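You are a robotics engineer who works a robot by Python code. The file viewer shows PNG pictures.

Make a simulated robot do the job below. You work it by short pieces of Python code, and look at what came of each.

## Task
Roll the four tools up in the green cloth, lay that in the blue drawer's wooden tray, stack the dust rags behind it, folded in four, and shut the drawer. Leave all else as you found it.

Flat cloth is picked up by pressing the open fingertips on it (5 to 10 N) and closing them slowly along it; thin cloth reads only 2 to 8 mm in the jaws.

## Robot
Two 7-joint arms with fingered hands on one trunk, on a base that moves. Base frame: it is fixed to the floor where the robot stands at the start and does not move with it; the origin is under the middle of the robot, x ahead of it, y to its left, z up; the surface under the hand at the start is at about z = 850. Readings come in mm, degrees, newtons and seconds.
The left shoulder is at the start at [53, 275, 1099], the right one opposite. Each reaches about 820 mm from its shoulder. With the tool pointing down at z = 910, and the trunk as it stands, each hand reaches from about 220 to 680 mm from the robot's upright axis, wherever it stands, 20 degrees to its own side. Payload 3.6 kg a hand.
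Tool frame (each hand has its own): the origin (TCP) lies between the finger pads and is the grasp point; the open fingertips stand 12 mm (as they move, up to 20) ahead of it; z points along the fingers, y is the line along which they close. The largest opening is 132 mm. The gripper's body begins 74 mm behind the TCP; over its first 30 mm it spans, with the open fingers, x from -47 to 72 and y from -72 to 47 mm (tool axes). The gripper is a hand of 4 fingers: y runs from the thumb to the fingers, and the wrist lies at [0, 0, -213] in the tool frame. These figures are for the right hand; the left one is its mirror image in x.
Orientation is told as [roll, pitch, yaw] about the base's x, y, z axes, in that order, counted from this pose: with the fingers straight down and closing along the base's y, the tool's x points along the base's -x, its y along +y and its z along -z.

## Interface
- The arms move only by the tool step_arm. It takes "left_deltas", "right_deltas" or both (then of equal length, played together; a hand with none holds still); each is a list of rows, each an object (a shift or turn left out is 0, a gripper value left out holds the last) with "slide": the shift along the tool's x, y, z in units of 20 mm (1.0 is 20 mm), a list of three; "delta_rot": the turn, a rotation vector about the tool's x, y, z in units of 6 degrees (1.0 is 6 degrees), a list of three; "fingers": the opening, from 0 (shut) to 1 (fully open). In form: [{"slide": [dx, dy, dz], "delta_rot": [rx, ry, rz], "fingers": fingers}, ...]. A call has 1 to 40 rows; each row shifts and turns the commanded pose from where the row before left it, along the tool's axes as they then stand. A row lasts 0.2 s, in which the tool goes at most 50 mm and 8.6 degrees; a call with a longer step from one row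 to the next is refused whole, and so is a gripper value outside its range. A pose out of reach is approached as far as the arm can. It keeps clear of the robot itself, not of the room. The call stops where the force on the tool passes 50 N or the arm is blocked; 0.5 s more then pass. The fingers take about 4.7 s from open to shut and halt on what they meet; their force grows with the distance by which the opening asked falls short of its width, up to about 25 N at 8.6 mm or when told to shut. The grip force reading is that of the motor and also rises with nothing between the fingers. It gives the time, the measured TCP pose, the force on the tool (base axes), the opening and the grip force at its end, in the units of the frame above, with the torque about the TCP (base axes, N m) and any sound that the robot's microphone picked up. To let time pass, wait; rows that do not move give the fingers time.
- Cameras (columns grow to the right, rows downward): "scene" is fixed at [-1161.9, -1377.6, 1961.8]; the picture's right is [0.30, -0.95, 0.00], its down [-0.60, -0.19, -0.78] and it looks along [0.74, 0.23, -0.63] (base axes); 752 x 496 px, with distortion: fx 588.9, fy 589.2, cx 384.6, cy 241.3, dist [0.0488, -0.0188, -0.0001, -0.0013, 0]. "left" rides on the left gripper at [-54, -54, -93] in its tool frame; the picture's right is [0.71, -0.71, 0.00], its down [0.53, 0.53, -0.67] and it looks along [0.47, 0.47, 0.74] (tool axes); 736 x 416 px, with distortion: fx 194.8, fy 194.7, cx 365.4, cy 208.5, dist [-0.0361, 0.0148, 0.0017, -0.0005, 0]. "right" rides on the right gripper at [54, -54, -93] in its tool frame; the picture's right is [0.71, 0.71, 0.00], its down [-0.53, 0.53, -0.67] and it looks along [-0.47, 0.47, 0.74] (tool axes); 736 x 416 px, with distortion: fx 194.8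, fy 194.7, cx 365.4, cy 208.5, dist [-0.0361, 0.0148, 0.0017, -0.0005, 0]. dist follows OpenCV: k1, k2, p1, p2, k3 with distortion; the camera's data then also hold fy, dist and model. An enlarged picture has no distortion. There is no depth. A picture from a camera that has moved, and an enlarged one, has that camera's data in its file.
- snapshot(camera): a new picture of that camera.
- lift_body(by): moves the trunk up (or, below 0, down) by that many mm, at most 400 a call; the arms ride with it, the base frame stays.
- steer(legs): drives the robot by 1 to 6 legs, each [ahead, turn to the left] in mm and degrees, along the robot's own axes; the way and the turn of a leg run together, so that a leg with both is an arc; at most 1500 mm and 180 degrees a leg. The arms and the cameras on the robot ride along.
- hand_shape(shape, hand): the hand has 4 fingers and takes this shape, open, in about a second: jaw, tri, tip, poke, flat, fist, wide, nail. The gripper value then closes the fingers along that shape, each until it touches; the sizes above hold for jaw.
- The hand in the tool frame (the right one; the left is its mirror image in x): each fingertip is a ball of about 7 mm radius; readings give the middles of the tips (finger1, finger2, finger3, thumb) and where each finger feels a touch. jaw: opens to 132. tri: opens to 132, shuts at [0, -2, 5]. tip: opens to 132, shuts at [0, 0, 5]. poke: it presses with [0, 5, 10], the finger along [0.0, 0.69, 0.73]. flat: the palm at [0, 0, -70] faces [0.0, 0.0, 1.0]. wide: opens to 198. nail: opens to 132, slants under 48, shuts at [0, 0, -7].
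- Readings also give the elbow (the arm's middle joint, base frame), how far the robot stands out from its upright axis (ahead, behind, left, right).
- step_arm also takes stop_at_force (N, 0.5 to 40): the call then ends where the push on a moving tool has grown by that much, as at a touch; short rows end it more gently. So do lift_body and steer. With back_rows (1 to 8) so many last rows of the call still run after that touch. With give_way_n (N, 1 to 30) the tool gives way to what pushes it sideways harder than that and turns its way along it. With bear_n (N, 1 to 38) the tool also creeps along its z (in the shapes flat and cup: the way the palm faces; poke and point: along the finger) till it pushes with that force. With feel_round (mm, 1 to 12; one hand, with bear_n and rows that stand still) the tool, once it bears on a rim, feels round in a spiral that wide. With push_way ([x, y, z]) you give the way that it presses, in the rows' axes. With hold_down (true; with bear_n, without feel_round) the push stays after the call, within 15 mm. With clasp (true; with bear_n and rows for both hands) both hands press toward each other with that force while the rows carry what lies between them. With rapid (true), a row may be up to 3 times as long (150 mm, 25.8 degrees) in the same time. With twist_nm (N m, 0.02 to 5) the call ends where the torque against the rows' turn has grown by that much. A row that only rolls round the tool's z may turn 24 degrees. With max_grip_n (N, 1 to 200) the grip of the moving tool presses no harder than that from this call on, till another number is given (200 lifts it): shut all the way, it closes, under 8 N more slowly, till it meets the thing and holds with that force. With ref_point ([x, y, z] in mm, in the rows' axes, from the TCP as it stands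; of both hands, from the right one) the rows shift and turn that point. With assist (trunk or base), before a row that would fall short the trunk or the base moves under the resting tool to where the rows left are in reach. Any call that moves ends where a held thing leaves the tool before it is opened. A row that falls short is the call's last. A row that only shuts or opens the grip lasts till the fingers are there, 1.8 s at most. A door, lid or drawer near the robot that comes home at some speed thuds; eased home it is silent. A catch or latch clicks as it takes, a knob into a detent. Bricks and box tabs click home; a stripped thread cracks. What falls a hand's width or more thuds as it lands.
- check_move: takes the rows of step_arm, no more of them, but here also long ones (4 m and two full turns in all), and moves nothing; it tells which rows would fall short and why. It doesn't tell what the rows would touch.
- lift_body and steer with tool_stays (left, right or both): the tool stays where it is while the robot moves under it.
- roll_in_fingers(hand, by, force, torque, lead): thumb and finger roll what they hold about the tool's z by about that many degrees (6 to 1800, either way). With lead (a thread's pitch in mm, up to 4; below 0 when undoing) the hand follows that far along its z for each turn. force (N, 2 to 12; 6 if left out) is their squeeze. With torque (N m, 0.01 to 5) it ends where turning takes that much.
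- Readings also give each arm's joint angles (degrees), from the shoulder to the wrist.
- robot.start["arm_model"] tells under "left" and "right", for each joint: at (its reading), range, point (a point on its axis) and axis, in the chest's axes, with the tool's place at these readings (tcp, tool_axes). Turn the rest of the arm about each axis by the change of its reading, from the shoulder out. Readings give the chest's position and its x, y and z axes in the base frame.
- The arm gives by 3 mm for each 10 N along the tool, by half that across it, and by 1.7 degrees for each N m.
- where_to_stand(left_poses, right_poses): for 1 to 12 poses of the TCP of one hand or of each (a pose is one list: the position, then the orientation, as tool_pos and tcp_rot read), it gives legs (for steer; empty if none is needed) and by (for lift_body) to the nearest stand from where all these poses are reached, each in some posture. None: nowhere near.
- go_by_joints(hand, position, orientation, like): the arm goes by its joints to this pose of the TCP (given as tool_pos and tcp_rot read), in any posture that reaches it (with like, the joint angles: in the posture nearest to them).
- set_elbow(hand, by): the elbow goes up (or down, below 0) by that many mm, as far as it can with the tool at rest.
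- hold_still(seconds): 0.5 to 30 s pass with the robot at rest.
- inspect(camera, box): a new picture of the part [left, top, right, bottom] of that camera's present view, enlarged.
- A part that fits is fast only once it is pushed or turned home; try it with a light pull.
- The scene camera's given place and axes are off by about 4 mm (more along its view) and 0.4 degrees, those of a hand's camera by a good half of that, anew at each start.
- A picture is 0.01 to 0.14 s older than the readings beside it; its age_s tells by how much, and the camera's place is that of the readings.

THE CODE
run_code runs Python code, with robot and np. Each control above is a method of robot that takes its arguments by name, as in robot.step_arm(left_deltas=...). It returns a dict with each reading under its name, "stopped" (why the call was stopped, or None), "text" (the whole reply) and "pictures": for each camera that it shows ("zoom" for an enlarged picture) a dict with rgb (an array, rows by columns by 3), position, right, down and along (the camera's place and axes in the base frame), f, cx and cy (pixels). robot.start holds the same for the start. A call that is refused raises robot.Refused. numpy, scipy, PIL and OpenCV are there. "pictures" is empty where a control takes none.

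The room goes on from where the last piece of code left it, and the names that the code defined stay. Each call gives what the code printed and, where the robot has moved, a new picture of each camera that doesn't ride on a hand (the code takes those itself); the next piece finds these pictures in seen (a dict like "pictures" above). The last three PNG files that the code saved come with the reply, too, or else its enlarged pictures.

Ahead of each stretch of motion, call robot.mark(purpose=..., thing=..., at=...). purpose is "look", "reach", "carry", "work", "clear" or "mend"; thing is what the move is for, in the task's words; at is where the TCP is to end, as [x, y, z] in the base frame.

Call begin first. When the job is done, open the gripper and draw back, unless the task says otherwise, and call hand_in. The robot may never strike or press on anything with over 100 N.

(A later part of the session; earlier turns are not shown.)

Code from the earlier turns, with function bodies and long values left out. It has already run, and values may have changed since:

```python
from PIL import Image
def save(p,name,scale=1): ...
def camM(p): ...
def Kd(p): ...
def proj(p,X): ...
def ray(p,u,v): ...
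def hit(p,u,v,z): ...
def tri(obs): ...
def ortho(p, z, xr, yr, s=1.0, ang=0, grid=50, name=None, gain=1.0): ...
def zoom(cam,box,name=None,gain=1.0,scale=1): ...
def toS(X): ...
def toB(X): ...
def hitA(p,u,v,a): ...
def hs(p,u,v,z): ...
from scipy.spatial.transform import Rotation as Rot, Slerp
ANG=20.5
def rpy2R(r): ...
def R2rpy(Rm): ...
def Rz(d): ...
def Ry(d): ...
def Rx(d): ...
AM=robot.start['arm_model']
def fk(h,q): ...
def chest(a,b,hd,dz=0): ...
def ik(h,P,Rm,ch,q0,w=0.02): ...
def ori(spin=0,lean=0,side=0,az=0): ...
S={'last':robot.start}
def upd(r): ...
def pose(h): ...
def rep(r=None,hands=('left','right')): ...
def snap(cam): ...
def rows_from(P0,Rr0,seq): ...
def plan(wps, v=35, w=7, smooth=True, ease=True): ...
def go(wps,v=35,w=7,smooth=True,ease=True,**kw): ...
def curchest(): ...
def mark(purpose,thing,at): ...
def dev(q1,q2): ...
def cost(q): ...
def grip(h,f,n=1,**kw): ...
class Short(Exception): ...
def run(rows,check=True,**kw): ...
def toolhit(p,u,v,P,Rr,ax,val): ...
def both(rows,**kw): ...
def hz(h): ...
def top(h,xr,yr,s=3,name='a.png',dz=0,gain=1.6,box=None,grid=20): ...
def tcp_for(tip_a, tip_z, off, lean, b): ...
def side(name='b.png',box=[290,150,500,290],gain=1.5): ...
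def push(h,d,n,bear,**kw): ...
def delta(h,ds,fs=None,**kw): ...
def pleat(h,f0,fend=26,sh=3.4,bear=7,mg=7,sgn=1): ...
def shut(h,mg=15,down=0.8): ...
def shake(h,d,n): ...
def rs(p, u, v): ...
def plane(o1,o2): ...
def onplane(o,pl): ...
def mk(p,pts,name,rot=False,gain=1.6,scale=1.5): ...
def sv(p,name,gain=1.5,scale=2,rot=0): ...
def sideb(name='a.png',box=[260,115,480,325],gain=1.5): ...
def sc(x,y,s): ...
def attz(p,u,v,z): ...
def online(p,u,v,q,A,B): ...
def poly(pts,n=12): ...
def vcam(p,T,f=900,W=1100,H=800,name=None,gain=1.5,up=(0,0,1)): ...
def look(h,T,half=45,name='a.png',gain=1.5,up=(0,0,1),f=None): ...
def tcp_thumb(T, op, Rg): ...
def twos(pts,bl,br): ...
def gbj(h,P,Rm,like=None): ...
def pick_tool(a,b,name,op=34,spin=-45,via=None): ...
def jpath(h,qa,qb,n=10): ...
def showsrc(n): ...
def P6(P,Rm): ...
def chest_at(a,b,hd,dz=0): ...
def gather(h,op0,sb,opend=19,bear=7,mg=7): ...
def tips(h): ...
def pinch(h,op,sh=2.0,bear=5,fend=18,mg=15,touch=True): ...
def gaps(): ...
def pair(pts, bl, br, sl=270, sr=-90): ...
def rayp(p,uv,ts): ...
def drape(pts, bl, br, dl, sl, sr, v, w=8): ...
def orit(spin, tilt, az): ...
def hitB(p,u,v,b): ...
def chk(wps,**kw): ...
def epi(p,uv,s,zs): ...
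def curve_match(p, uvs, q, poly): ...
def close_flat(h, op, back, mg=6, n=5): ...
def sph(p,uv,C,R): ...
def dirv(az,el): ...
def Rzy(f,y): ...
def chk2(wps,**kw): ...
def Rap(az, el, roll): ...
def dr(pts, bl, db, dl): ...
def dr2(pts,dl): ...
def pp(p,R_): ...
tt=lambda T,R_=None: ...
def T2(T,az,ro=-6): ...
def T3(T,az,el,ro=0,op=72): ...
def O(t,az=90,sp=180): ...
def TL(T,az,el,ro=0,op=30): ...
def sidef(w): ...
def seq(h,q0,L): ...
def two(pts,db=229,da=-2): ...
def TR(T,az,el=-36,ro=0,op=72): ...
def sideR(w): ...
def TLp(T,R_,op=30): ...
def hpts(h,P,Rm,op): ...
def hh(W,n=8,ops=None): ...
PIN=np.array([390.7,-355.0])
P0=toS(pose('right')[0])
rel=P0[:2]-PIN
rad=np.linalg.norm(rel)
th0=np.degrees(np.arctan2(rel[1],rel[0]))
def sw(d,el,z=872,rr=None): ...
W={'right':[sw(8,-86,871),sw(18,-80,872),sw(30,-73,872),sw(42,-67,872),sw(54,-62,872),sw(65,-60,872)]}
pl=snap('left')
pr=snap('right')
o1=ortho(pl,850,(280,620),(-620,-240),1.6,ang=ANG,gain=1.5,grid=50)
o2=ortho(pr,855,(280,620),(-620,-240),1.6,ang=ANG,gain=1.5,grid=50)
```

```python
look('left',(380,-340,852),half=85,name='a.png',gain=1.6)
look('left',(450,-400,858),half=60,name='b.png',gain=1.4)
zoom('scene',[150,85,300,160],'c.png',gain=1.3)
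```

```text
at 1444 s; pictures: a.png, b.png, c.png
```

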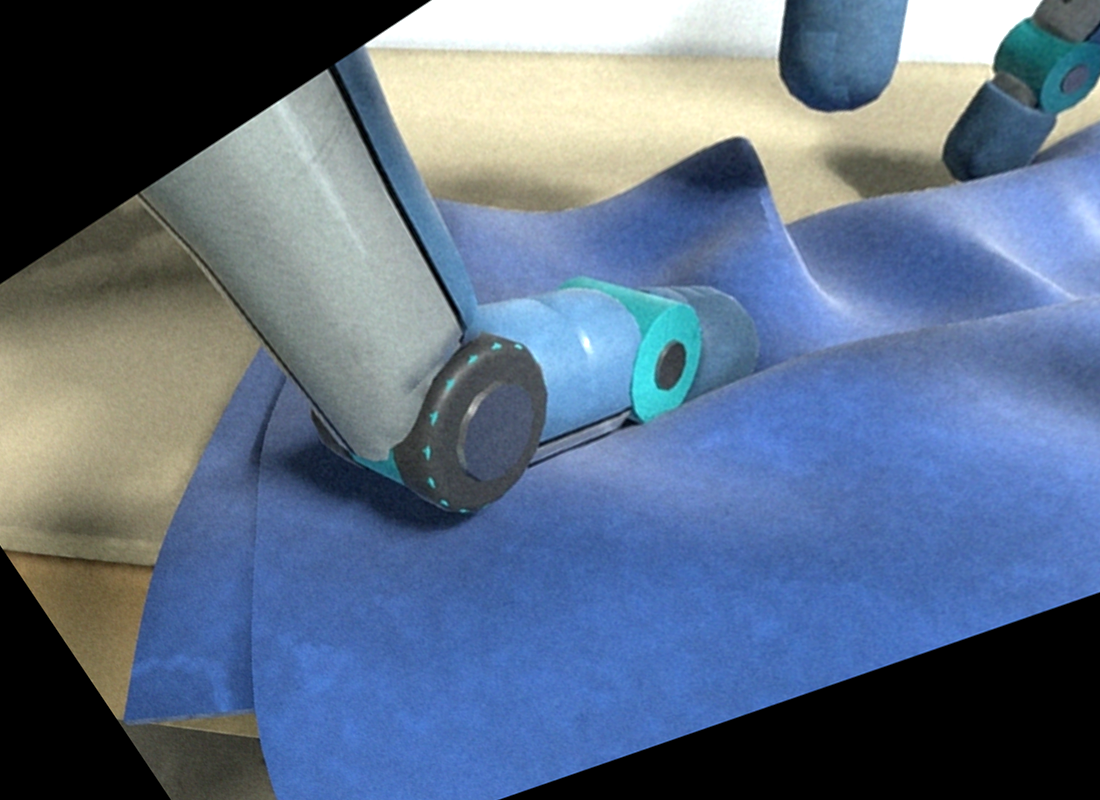

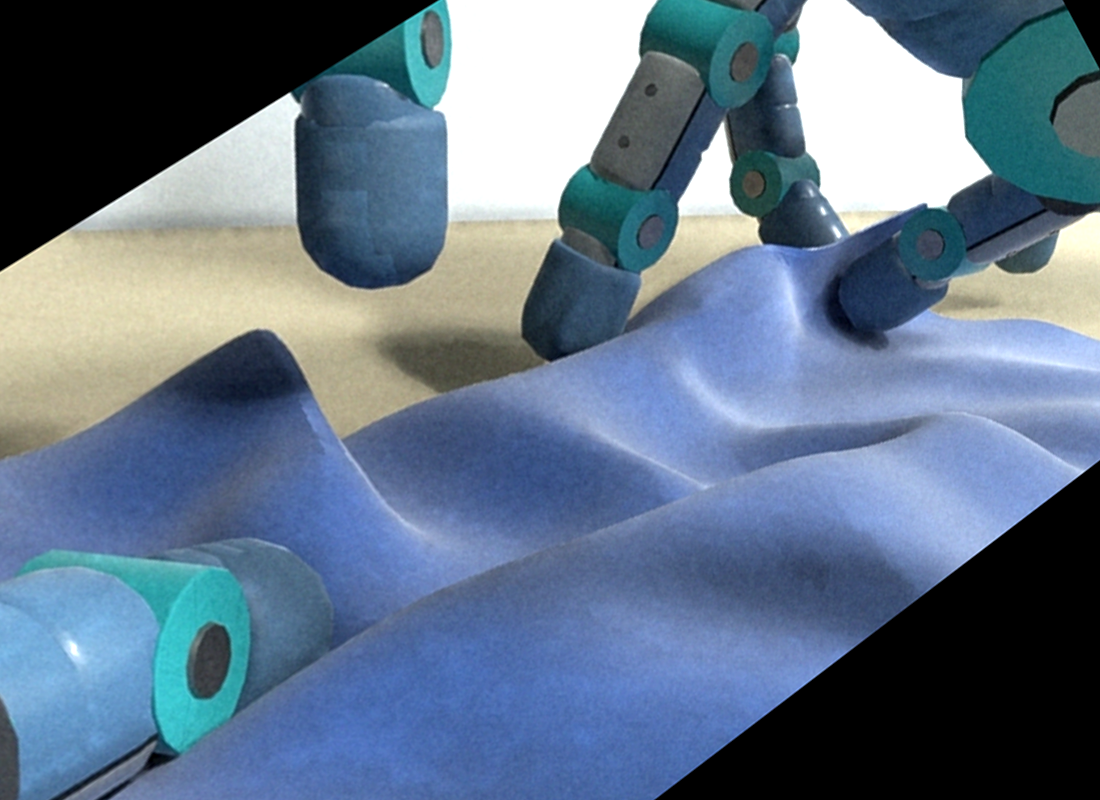

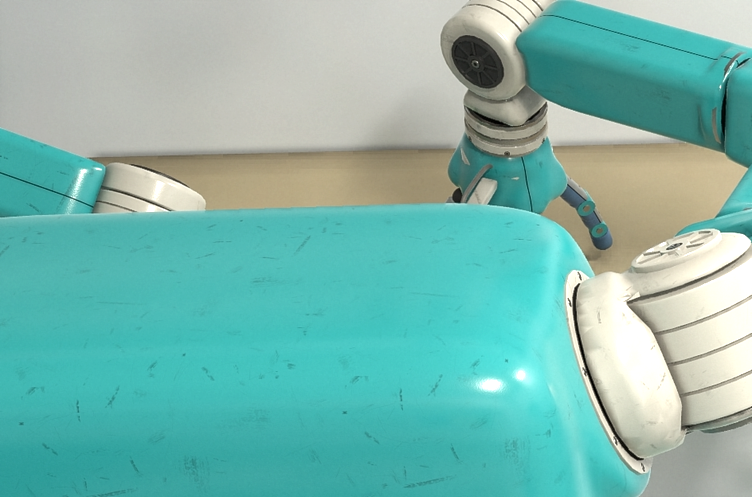

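```python
r=delta('left',[[0,0,1.2],[0,0,1.2],[0,0,0],[0,0,0]]);rep(hands=('left',))
pl=snap('left')
look('left',(400,-350,852),half=95,name='a.png',gain=1.6)
ortho(pl,850,(280,620),(-620,-240),2,ang=ANG,gain=1.5,grid=50,name='b.png')
```

```text
t 1445.6 stopped None
left [ 400.3 -360.8  875.9] rpyS [  45.    -0.2 -120.3] F [ 2.2 -0.9  1.7] w 29.9 g 0.1 q [ 94  46 -93 127  37 -61  89] elb [ 281.  -12. 1126.]
base [ -54.7 -411.7] 1.2 chest z 1072.1
at 1446 s; pictures: scene, a.png, b.png
```

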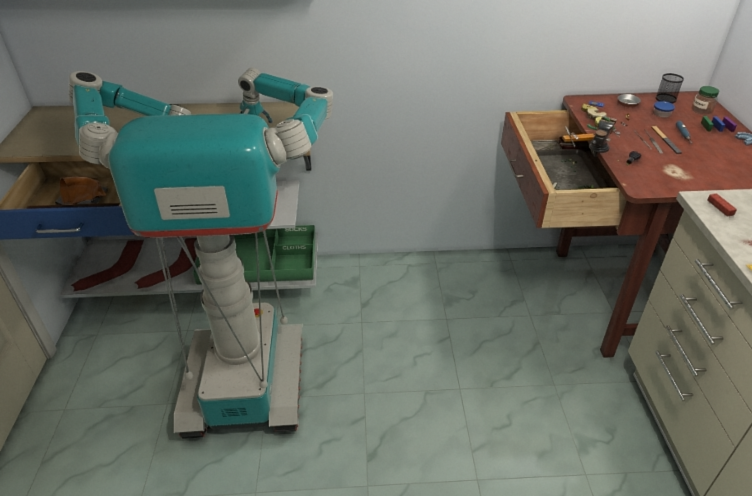

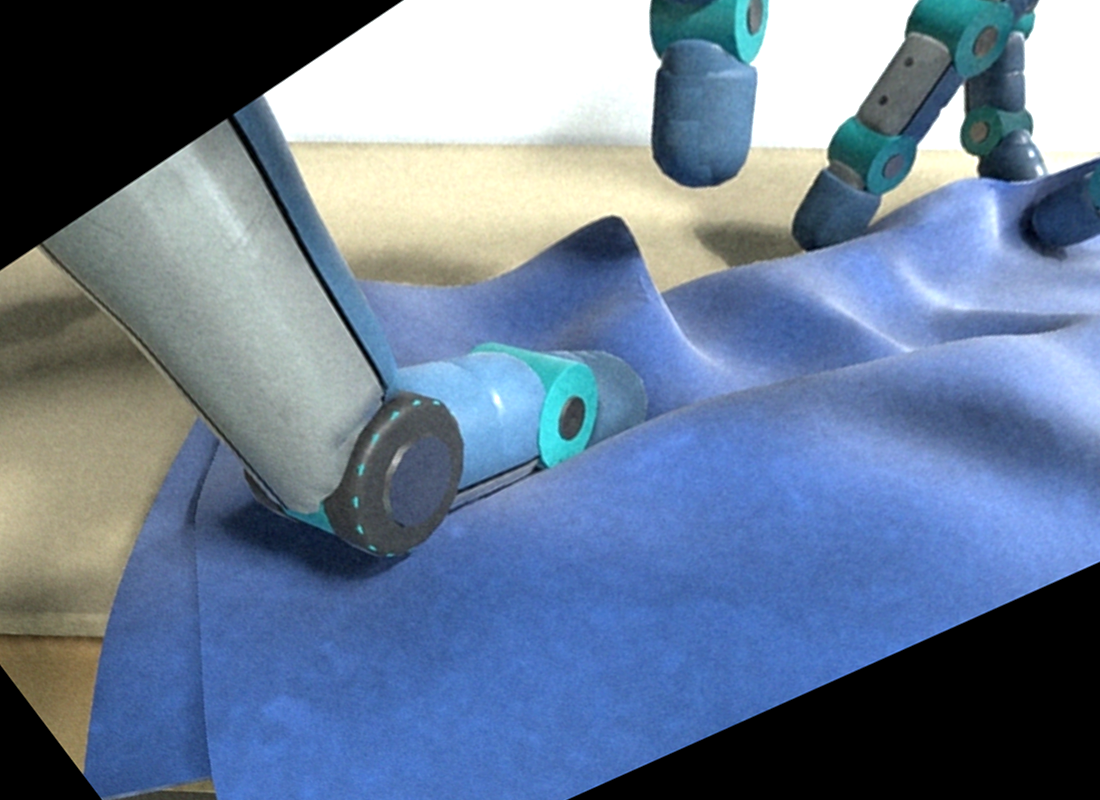

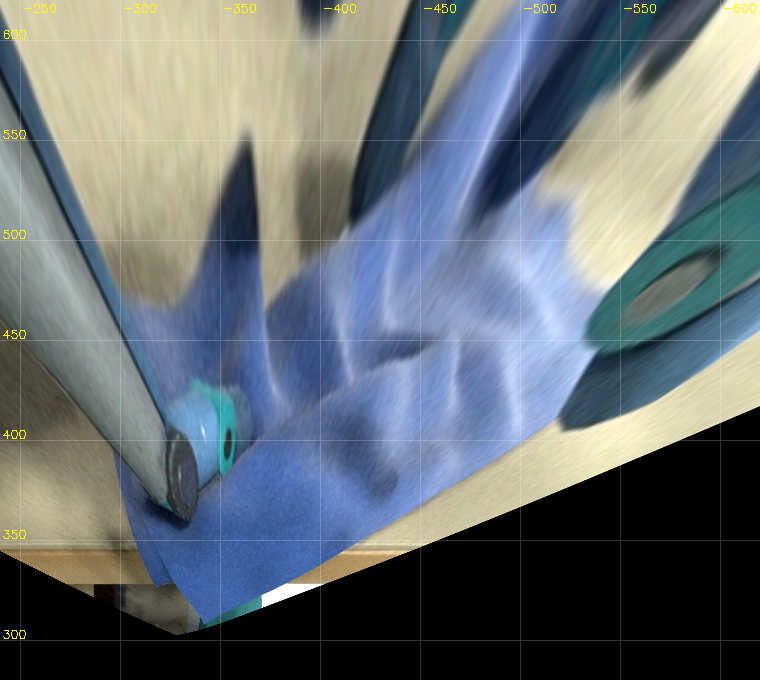

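```python
r=delta('left',[[0,0,4],[0,0,5],[0,0,3],[0,0,0],[0,0,0]]);rep(hands=('left',))
pl=snap('left')
look('left',(400,-350,852),half=95,name='a.png',gain=1.6)
ortho(pl,850,(280,620),(-620,-240),2,ang=ANG,gain=1.5,grid=50,name='b.png')
```

```text
t 1446.7 stopped None
left [ 401.3 -360.8  887.4] rpyS [  45.1   -0.2 -120.3] F [ 1.9 -0.8  1. ] w 29.5 g 0.0 q [ 95  47 -92 128  39 -61  89] elb [ 280.  -11. 1134.]
base [ -54.6 -411.6] 1.2 chest z 1072.1
at 1447 s; pictures: scene, a.png, b.png
```

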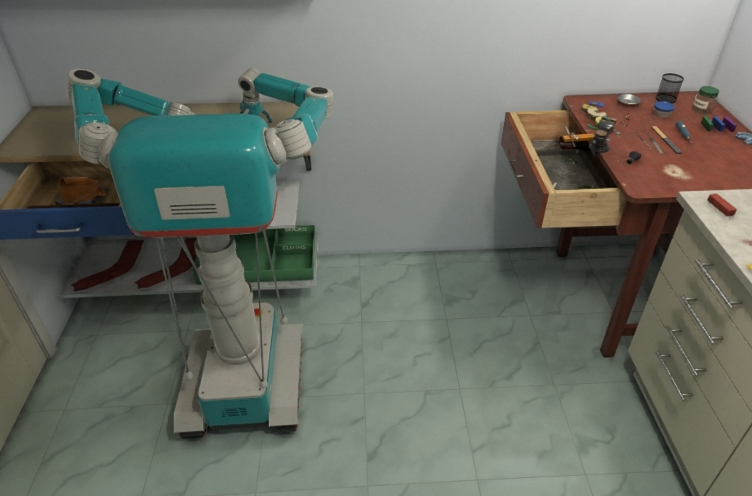

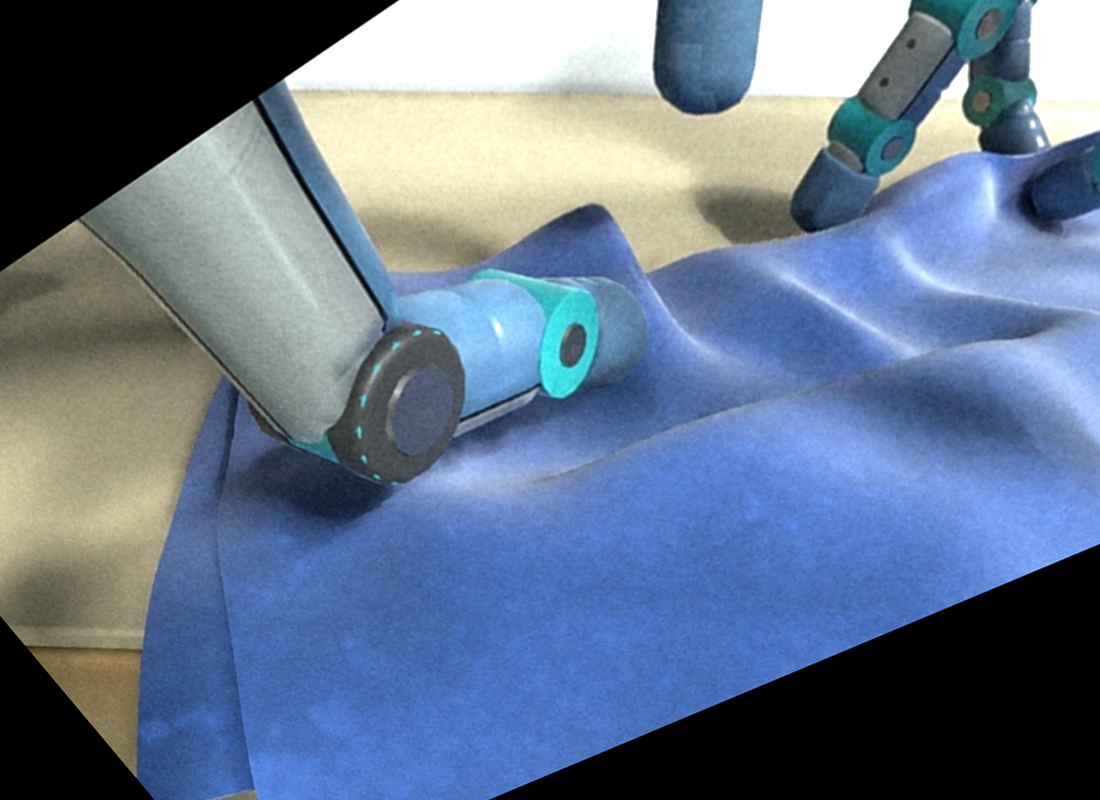

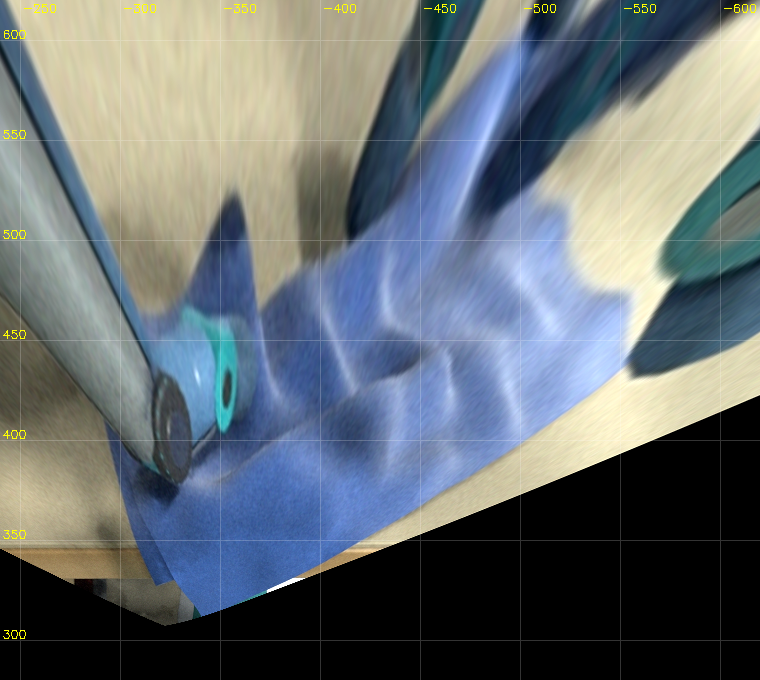

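```python
WL={'left':[((405,-335,905),Rap(-15,-62,0),32),((420,-303,902),ori(279),32)]}
print(hh(WL,n=4));print(chk2(WL,v=25,w=7))
ch=curchest() if callable(globals().get('curchest')) else None
q0=S['last']['left_joint angles']
seq('left',q0,[((405,-335,905),Rap(-15,-62,0),'a'),((420,-303,902),ori(279),'b'),((423,-303,861),ori(279),'c'),((390,-290,866),ori(305),'d'),((360,-280,866),ori(325),'e'),((360,-280,866),Rap(55,-80,0),'e2'),((360,-280,866),orit(325,15,-25),'e3')])
```

```text
[[40, 44, 40, 36], [32, 33, 27, 14]]
(10, 'every row is in reach')
a (405, -335, 905) [100.  45. -87. 118.  69. -70.  84.] 0.0 [ 282.  -30. 1163.]
b (420, -303, 902) [ 97.  41. -81.  92.  99. -84.  78.] 0.0 [ 291.  -45. 1140.]
c (423, -303, 861) [ 93.  39. -83.  92.  96. -81.  78.] 0.0 [ 295.  -47. 1118.]
d (390, -290, 866) [ 94.  44. -84. 102.  96. -79. 109.] 0.0 [ 286.  -25. 1129.]
e (360, -280, 866) [ 94.  48. -85. 110.  95. -78. 134.] 0.0 [ 278.   -8. 1135.]
e2 (360, -280, 866) [ 98.  43. -88. 111.  90. -83. 141.] 0.0 [ 287.  -35. 1147.]
e3 (360, -280, 866) [ 92.  54. -85. 123.  78. -70. 145.] 0.0 [ 263.   22. 1134.]
at 1447 s; pictures: scene
```

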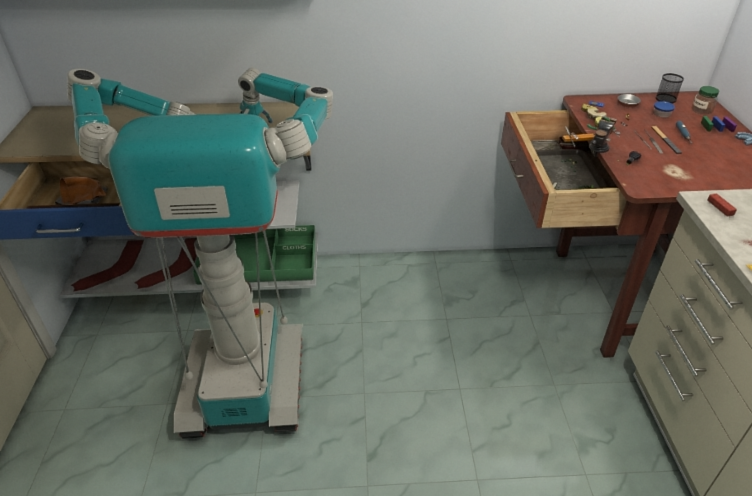

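```python
WL={'left':[((405,-335,905),Rap(-15,-62,0),32),((418,-300,900),ori(275),32)]}
print(hh(WL,n=4))
mark('reach','blue dust rag (left end of its fold)',(420,-300,862))
r=go(WL,v=25,w=7);rep()
pl=snap('left');pr=snap('right')
Image.fromarray(np.clip(np.vstack([pl['rgb'],pr['rgb']])*1.4,0,255).astype(np.uint8)).save('a.png')
ortho(pl,856,(300,520),(-440,-220),3.5,ang=ANG,gain=1.5,grid=20,name='b.png')
look('left',(425,-310,858),half=60,name='c.png',gain=1.5)
```

```text
[[40, 44, 40, 36], [34, 36, 33, 22]]
t 1449.0 stopped None
left [ 417.6 -299.9  900.5] rpyS [ -0.1   0.  -85.1] F [ 1.8 -0.5  1.2] w 30.6 g 0.0 q [100  42 -86  94 103 -80  74] elb [ 288.  -45. 1159.]
right [ 516.2 -477.9  871.7] rpyS [ 16.9   0.2 -60.5] F [-0.8 -0.2  1.9] w 11.2 g 9.9 q [ 82  34 -64  83  74 -81  35] elb [ 310. -755. 1057.]
base [ -54.7 -411.7] 1.2 chest z 1071.3
at 1449 s; pictures: scene, a.png, b.png, c.png
```

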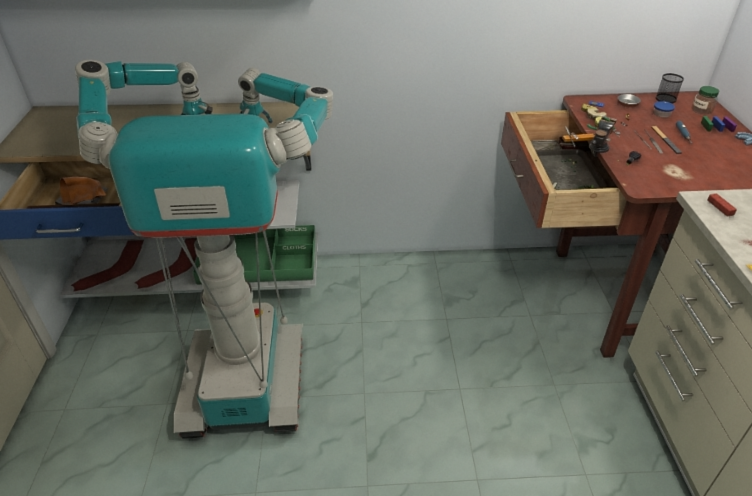

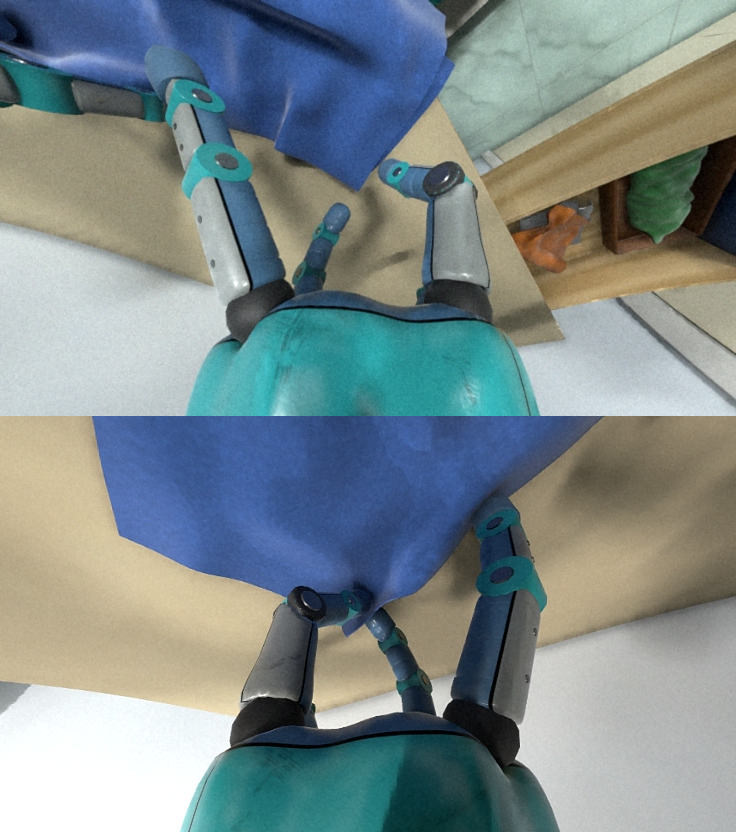

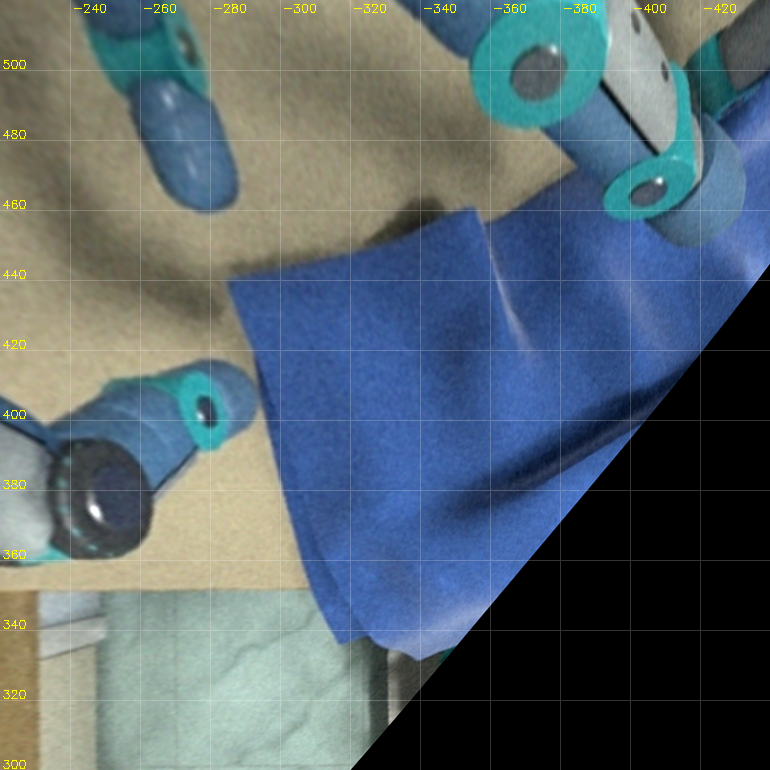

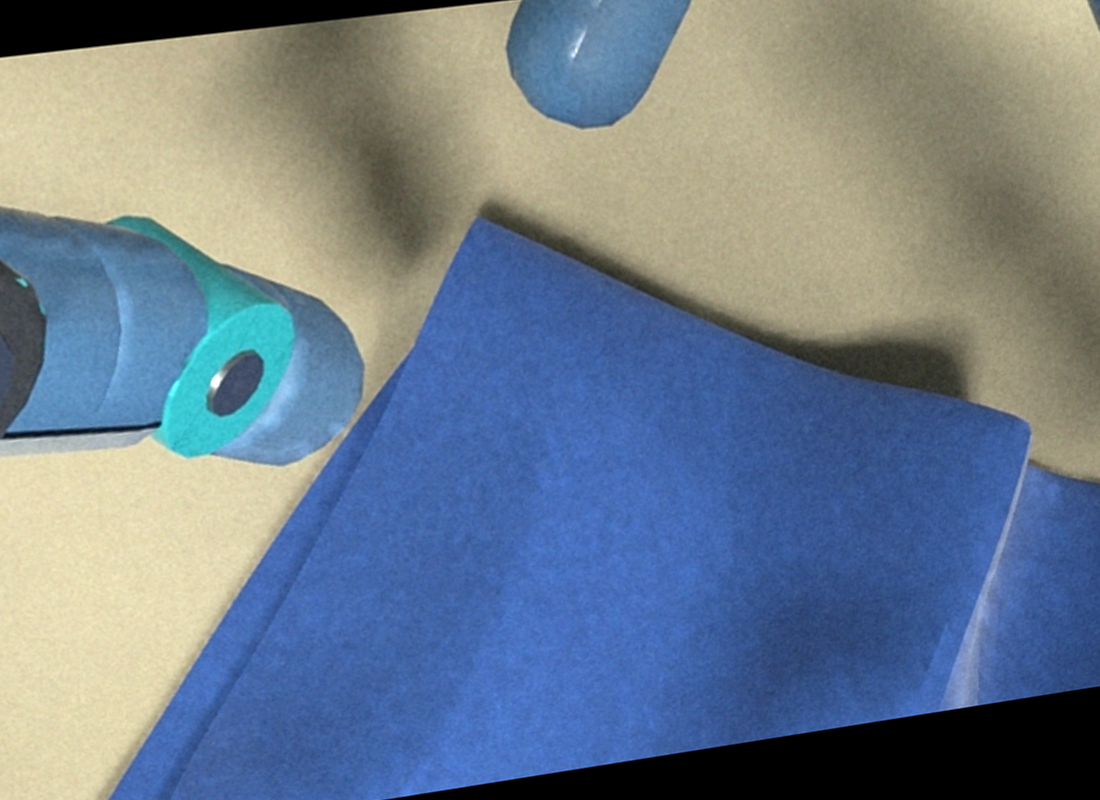

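```python
RL=orit(276,2.5,-84)
WL={'left':[((432,-306,872),RL,32)]}
print(hh(WL,n=4),hh({'left':[((432,-306,861),RL,32)]},n=2))
r=go(WL,v=20,w=7)
r=delta('left',[[0,0,-2]]*6,stop_at_force=2.0);rep(hands=('left',));tips('left')
look('left',(432,-306,856),half=50,name='a.png')
```

```text
[[17, 12, 8, 4]] [[12, 5]]
t 1451.9 stopped stopped in row 6 (left hand): the force on the tool changed by as much as was asked; the commanded pose now lies on the row's line, as far along as the tool got
left [ 431.7 -306.1  861.8] rpyS [  0.   -2.5 -84.1] F [ 2.2 -0.3  1.9] w 31.7 g 0.1 q [ 96  40 -88  90 100 -75  73] elb [ 293.  -49. 1136.]
base [ -54.6 -411.6] 1.2 chest z 1073.8
left tips [[-95.4, 0.2, -8.1], [-0.4, 22.8, 4.6], [91.6, 0.9, -6.4], [-0.3, -22.4, 4.5]] w 31.7 g 0.1 None
at 1452 s; pictures: scene, a.png
```

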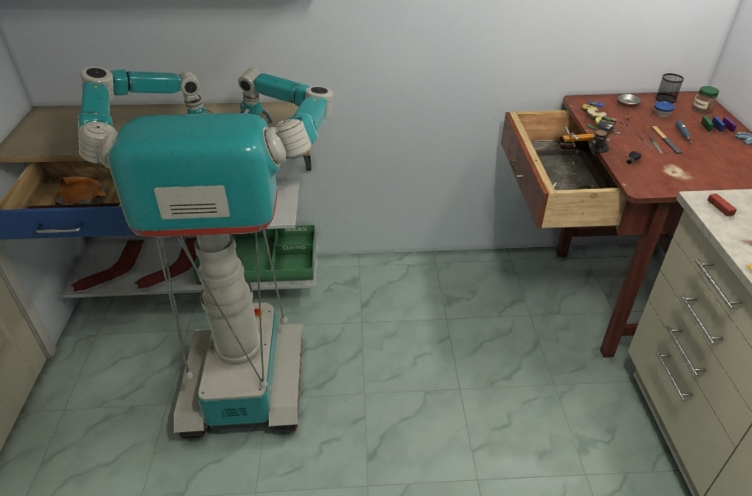

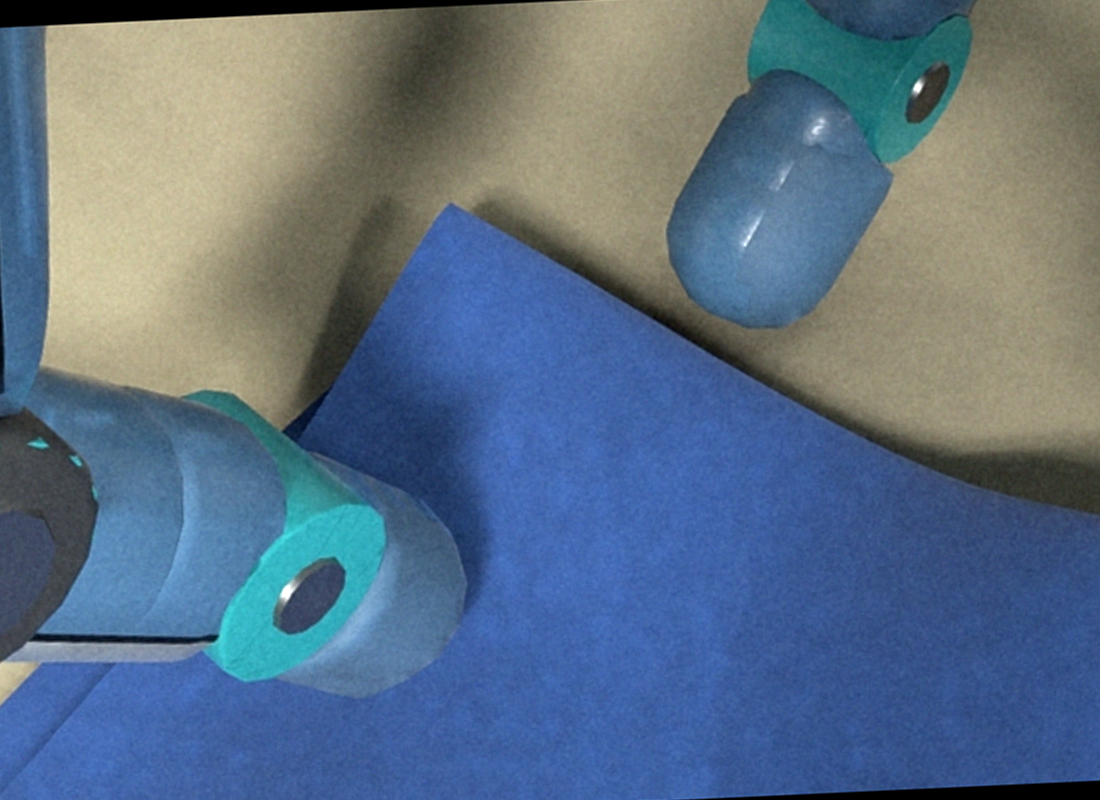

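```python
mark('work','blue dust rag (take its fold)',(430,-306,862))
r=close_flat('left',32,(-2,0,0.8),mg=10,n=5)
r=shut('left',mg=10,down=0);rep();tips('left')
pl=snap('left');pr=snap('right')
Image.fromarray(np.clip(np.vstack([pl['rgb'],pr['rgb']])*1.4,0,255).astype(np.uint8)).save('a.png')
look('left',(432,-306,856),half=50,name='b.png')
PL=toS(pose('left')[0]);PR=toS(pose('right')[0]);d=PR-PL;print(np.linalg.norm(d[:2]),np.degrees(np.arctan2(d[1],d[0])))
```

```text
left tips [[-84.7, 0.1, -0.2], [1.5, 4.1, 1.4], [79.0, -0.1, 3.5], [0.0, -8.9, 3.1]] w 11.2 g 10.0 None
left shut gap 12.5 w 10.1 g 9.7 None
t 1455.2 stopped None
left [ 430.1 -305.9  863.1] rpyS [  0.   -2.5 -84.1] F [ 1.6 -0.3  1.9] w 10.1 g 9.7 q [ 96  40 -88  91 100 -75  73] elb [ 293.  -47. 1137.]
right [ 516.  -477.9  871.8] rpyS [ 16.9   0.2 -60.4] F [-0.6 -0.1  2. ] w 11.2 g 9.9 q [ 81  34 -64  82  74 -80  35] elb [ 310. -755. 1058.]
base [ -54.6 -411.6] 1.2 chest z 1073.8
left tips [[-84.7, 0.1, -0.2], [0.3, 3.6, 2.1], [75.6, -0.2, 4.4], [0.0, -8.9, 3.1]] w 10.1 g 9.7 None
192.24330937642534 -63.45534369075005
at 1455 s; pictures: scene, a.png, b.png
```

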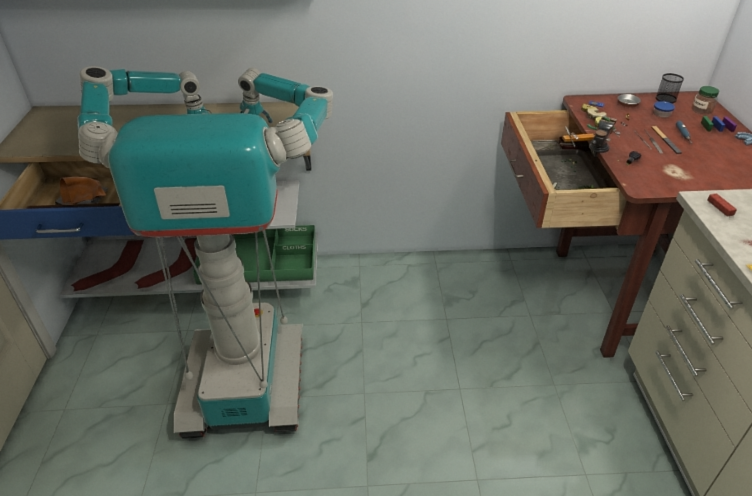

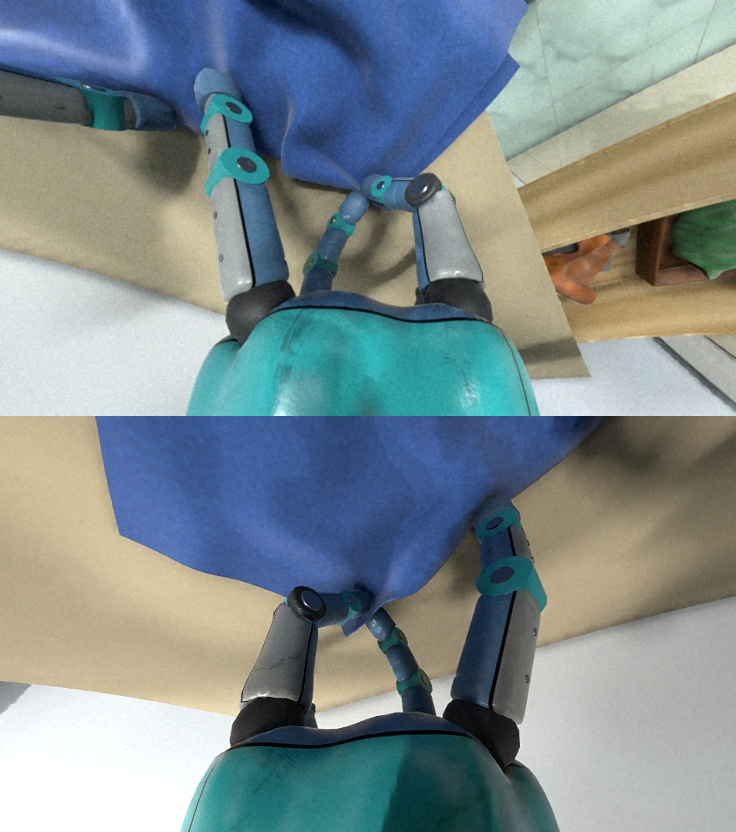

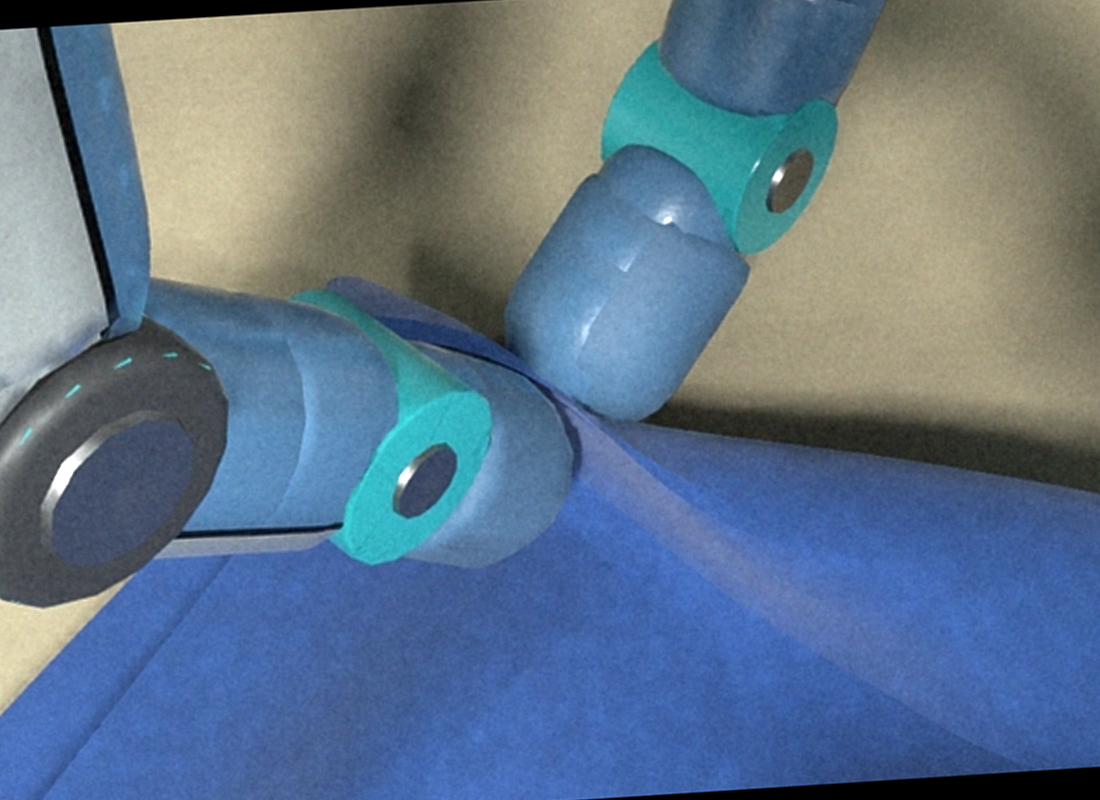

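```python
print([ (j.get('range')) for j in (robot.start['arm_model']['left']['joints'] if isinstance(robot.start['arm_model']['left'],dict) and 'joints' in robot.start['arm_model']['left'] else [])])
ch=curchest();q0=[96,47,-92,128,40,-61,89]
for b in (-330,-300,-270,-240):
  for az in (-25,-10):
    for el in (-45,):
        P_,R_,_=TL((334,b,845),az,el,0,30);q,e,elb=ik('left',toB(P_),R_,ch,np.array(q0,float));print(b,az,el,q.round(),round(e,1),elb.round())
```

```text
[]
-330 -25 -45 [ 90.  46. -95. 139.  30. -75. 100.] 0.0 [ 281.   -8. 1108.]
-330 -10 -45 [ 91.  38. -94. 136.  35. -89. 114.] 0.0 [ 296.  -49. 1103.]
-300 -25 -45 [ 120.   41. -128.  141.   20.  -58.  132.] 0.3 [ 266.  -72. 1242.]
-300 -10 -45 [ 90.  44. -94. 140.  33. -88. 112.] 0.0 [ 284.  -15. 1105.]
-270 -25 -45 [ 131.   34. -144.  141.    7.  -50.  151.] 7.7 [ 246. -116. 1285.]
-270 -10 -45 [ 138.   20. -144.  141.   21.  -55.  169.] 3.1 [ 229. -201. 1298.]
-240 -25 -45 [ 127.   45. -144.  141.    5.  -47.  140.] 15.2 [ 242.  -52. 1272.]
-240 -10 -45 [ 133.   30. -144.  141.   21.  -55.  158.] 14.6 [ 243. -141. 1290.]
at 1455 s; pictures: none, as the robot has not moved
```

```python
print(np.array(AM['left']['range']))
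azs=-25;u=np.array([np.cos(np.radians(azs)),np.sin(np.radians(azs)),0]);nrm=np.array([-u[1],u[0],0]);Z=np.array([0,0,1.])
Lf=np.array([364,-277,0.]);D=212
def both(back,z,sl,azr,elr,D=D):
    L_=Lf-nrm*back+Z*z;return (L_,ori(sl),None),(L_+u*D+Z*4.5,Rap(azr,elr,0),None)
mid=((np.array([395,-335,930.]),ori(292),None),(np.array([503,-510,935.]),Rap(38,-75,0),None))
up_=((np.array([340,-375,1000.]),ori(305),None),(np.array([494,-517,1004.]),Rap(50,-72,0),None))
K=[mid,up_,both(140,1003,315,60,-68),both(128,975,316,60,-68),both(85,930,318,61,-66),both(40,893,320,63,-64),both(0,870,322,65,-62)]
W={'left':[k[0] for k in K],'right':[k[1] for k in K]}
for k in K: print(k[0][0].round(),k[1][0].round(),np.linalg.norm((k[0][0]-k[1][0])[:2]).round())
print(hh(W,n=3));print(chk2(W,v=18,w=5))
seq('left',S['last']['left_joint angles'],[(k[0][0].round(),k[0][1],i) for i,k in enumerate(K)])
seq('right',S['last']['right_joint angles'],[(k[1][0].round(),k[1][1],i) for i,k in enumerate(K)])
```

```text
[[ -66.  170.]
 [ -23.  147.]
 [-147.  147.]
 [   2.  144.]
 [-164.  164.]
 [-115.  115.]
 [-172.  172.]]
[ 395. -335.  930.] [ 503. -510.  935.] 206.0
[ 340. -375. 1000.] [ 494. -517. 1004.] 209.0
[ 305. -404. 1003.] [ 497. -493. 1008.] 212.0
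[ 310. -393.  975.] [ 502. -483.  980.] 212.0
[ 328. -354.  930.] [ 520. -444.  934.] 212.0
[ 347. -313.  893.] [ 539. -403.  898.] 212.0
[ 364. -277.  870.] [ 556. -367.  874.] 212.0
[[1, -3, -3], [-3, 0, 4], [9, 17, 26], [25, 25, 24], [23, 21, 20], [18, 16, 14], [12, 10, 9]]
(25, 'every row is in reach')
0 [ 395. -335.  930.] [105.  39. -86.  95. 106. -81.  96.] 0.0 [ 288.  -69. 1182.]
1 [ 340. -375. 1000.] [115.  37. -83.  99. 115. -84. 117.] 0.0 [ 274.  -94. 1233.]
2 [ 305. -404. 1003.] [119.  34. -83. 101. 117. -81. 133.] 0.0 [ 270. -118. 1247.]
3 [ 310. -393.  975.] [116.  34. -85. 104. 114. -78. 134.] 0.0 [ 275. -109. 1235.]
4 [ 328. -354.  930.] [111.  39. -90. 108. 109. -74. 134.] 0.0 [ 280.  -77. 1212.]
5 [ 347. -313.  893.] [107.  44. -94. 109. 104. -71. 132.] 0.0 [ 279.  -45. 1191.]
6 [ 364. -277.  870.] [103.  48. -96. 109. 101. -70. 129.] 0.0 [ 274.  -19. 1178.]
0 [ 503. -510.  935.] [ 85.  41. -60.  86.  82. -87.  24.] 0.0 [ 304. -783. 1090.]
1 [ 494. -517. 1004.] [ 88.  45. -55.  87.  89. -90.  12.] 0.0 [ 298. -796. 1118.]
2 [ 497. -493. 1008.] [ 88.  43. -53.  85.  90. -87.   1.] 0.0 [ 302. -788. 1112.]
3 [ 502. -483.  980.] [ 86.  41. -55.  84.  87. -84.   1.] 0.0 [ 305. -781. 1097.]
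4 [ 520. -444.  934.] [ 84.  34. -57.  78.  83. -78.  -1.] 0.0 [ 312. -750. 1072.]
5 [ 539. -403.  898.] [ 83.  26. -59.  68.  81. -72.  -6.] 0.0 [ 316. -710. 1054.]
6 [ 556. -367.  874.] [ 83.  18. -59.  55.  81. -68. -14.] 0.0 [ 315. -667. 1044.]
at 1455 s; pictures: scene
```

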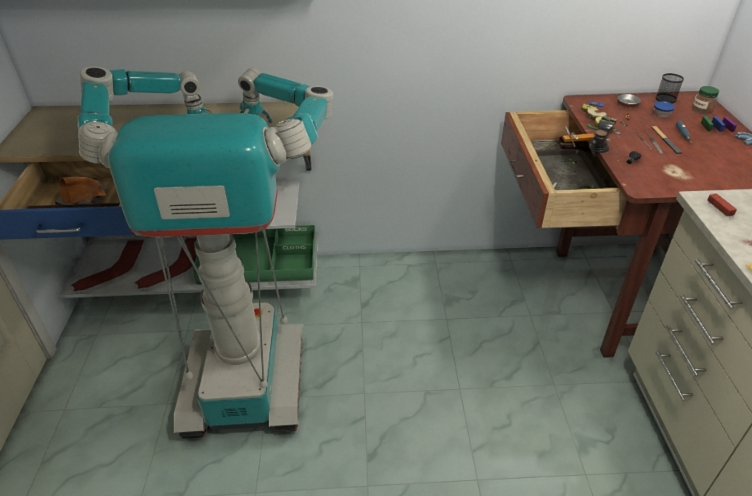

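```python
mid=((np.array([395,-335,930.]),ori(290),None),(np.array([502,-506,935.]),Rap(40,-75,0),None))
up_=((np.array([340,-375,1000.]),ori(303),None),(np.array([492,-514,1004.]),Rap(52,-72,0),None))
K=[mid,up_,both(140,1008,314,60,-68,D=208)]
W={'left':[k[0] for k in K],'right':[k[1] for k in K]}
W5={h:[(a,b,5) for a,b,c in W[h]] for h in W};print(hh(W5,n=3))
mark('work','blue dust rag (turn it so that its short end overhangs)',(364,-277,870))
r=go(W,v=18,w=5);rep();tips('left');tips('right')
pl=snap('left');pr=snap('right')
Image.fromarray(np.clip(np.vstack([pl['rgb'],pr['rgb']])*1.4,0,255).astype(np.uint8)).save('a.png')
look('left',(350,-430,950),half=110,name='b.png',up=tuple(nrm))
look('right',(440,-470,950),half=110,name='c.png',up=tuple(nrm))
```

```text
[[1, -3, 29], [29, 31, 35], [36, 41, 48]]
t 1458.6 stopped None
left [ 304.4 -404.6 1007.2] rpyS [  0.2   0.1 -45.8] F [ 1.9 -0.5  0.8] w 9.7 g 9.8 q [118  33 -81 101 117 -83 133] elb [ 271. -118. 1245.]
right [ 493.1 -492.4 1012.1] rpyS [ 22.   -0.1 -30.1] F [-0.9  0.   1.6] w 11.2 g 10.2 q [ 88  43 -52  86  90 -88   3] elb [ 301. -788. 1113.]
base [ -54.6 -411.6] 1.2 chest z 1074.2
left tips [[-84.7, 0.1, -0.2], [0.3, 3.6, 2.1], [75.6, -0.2, 4.4], [-0.1, -9.0, 3.6]] w 9.7 g 9.8 None
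right tips [[75.1, 0.5, 3.9], [-0.1, 6.4, 2.4], [-74.5, -1.3, 4.0], [0.0, -7.7, 2.7]] w 11.2 g 10.2 None
at 1462 s; pictures: scene, a.png, b.png, c.png
```

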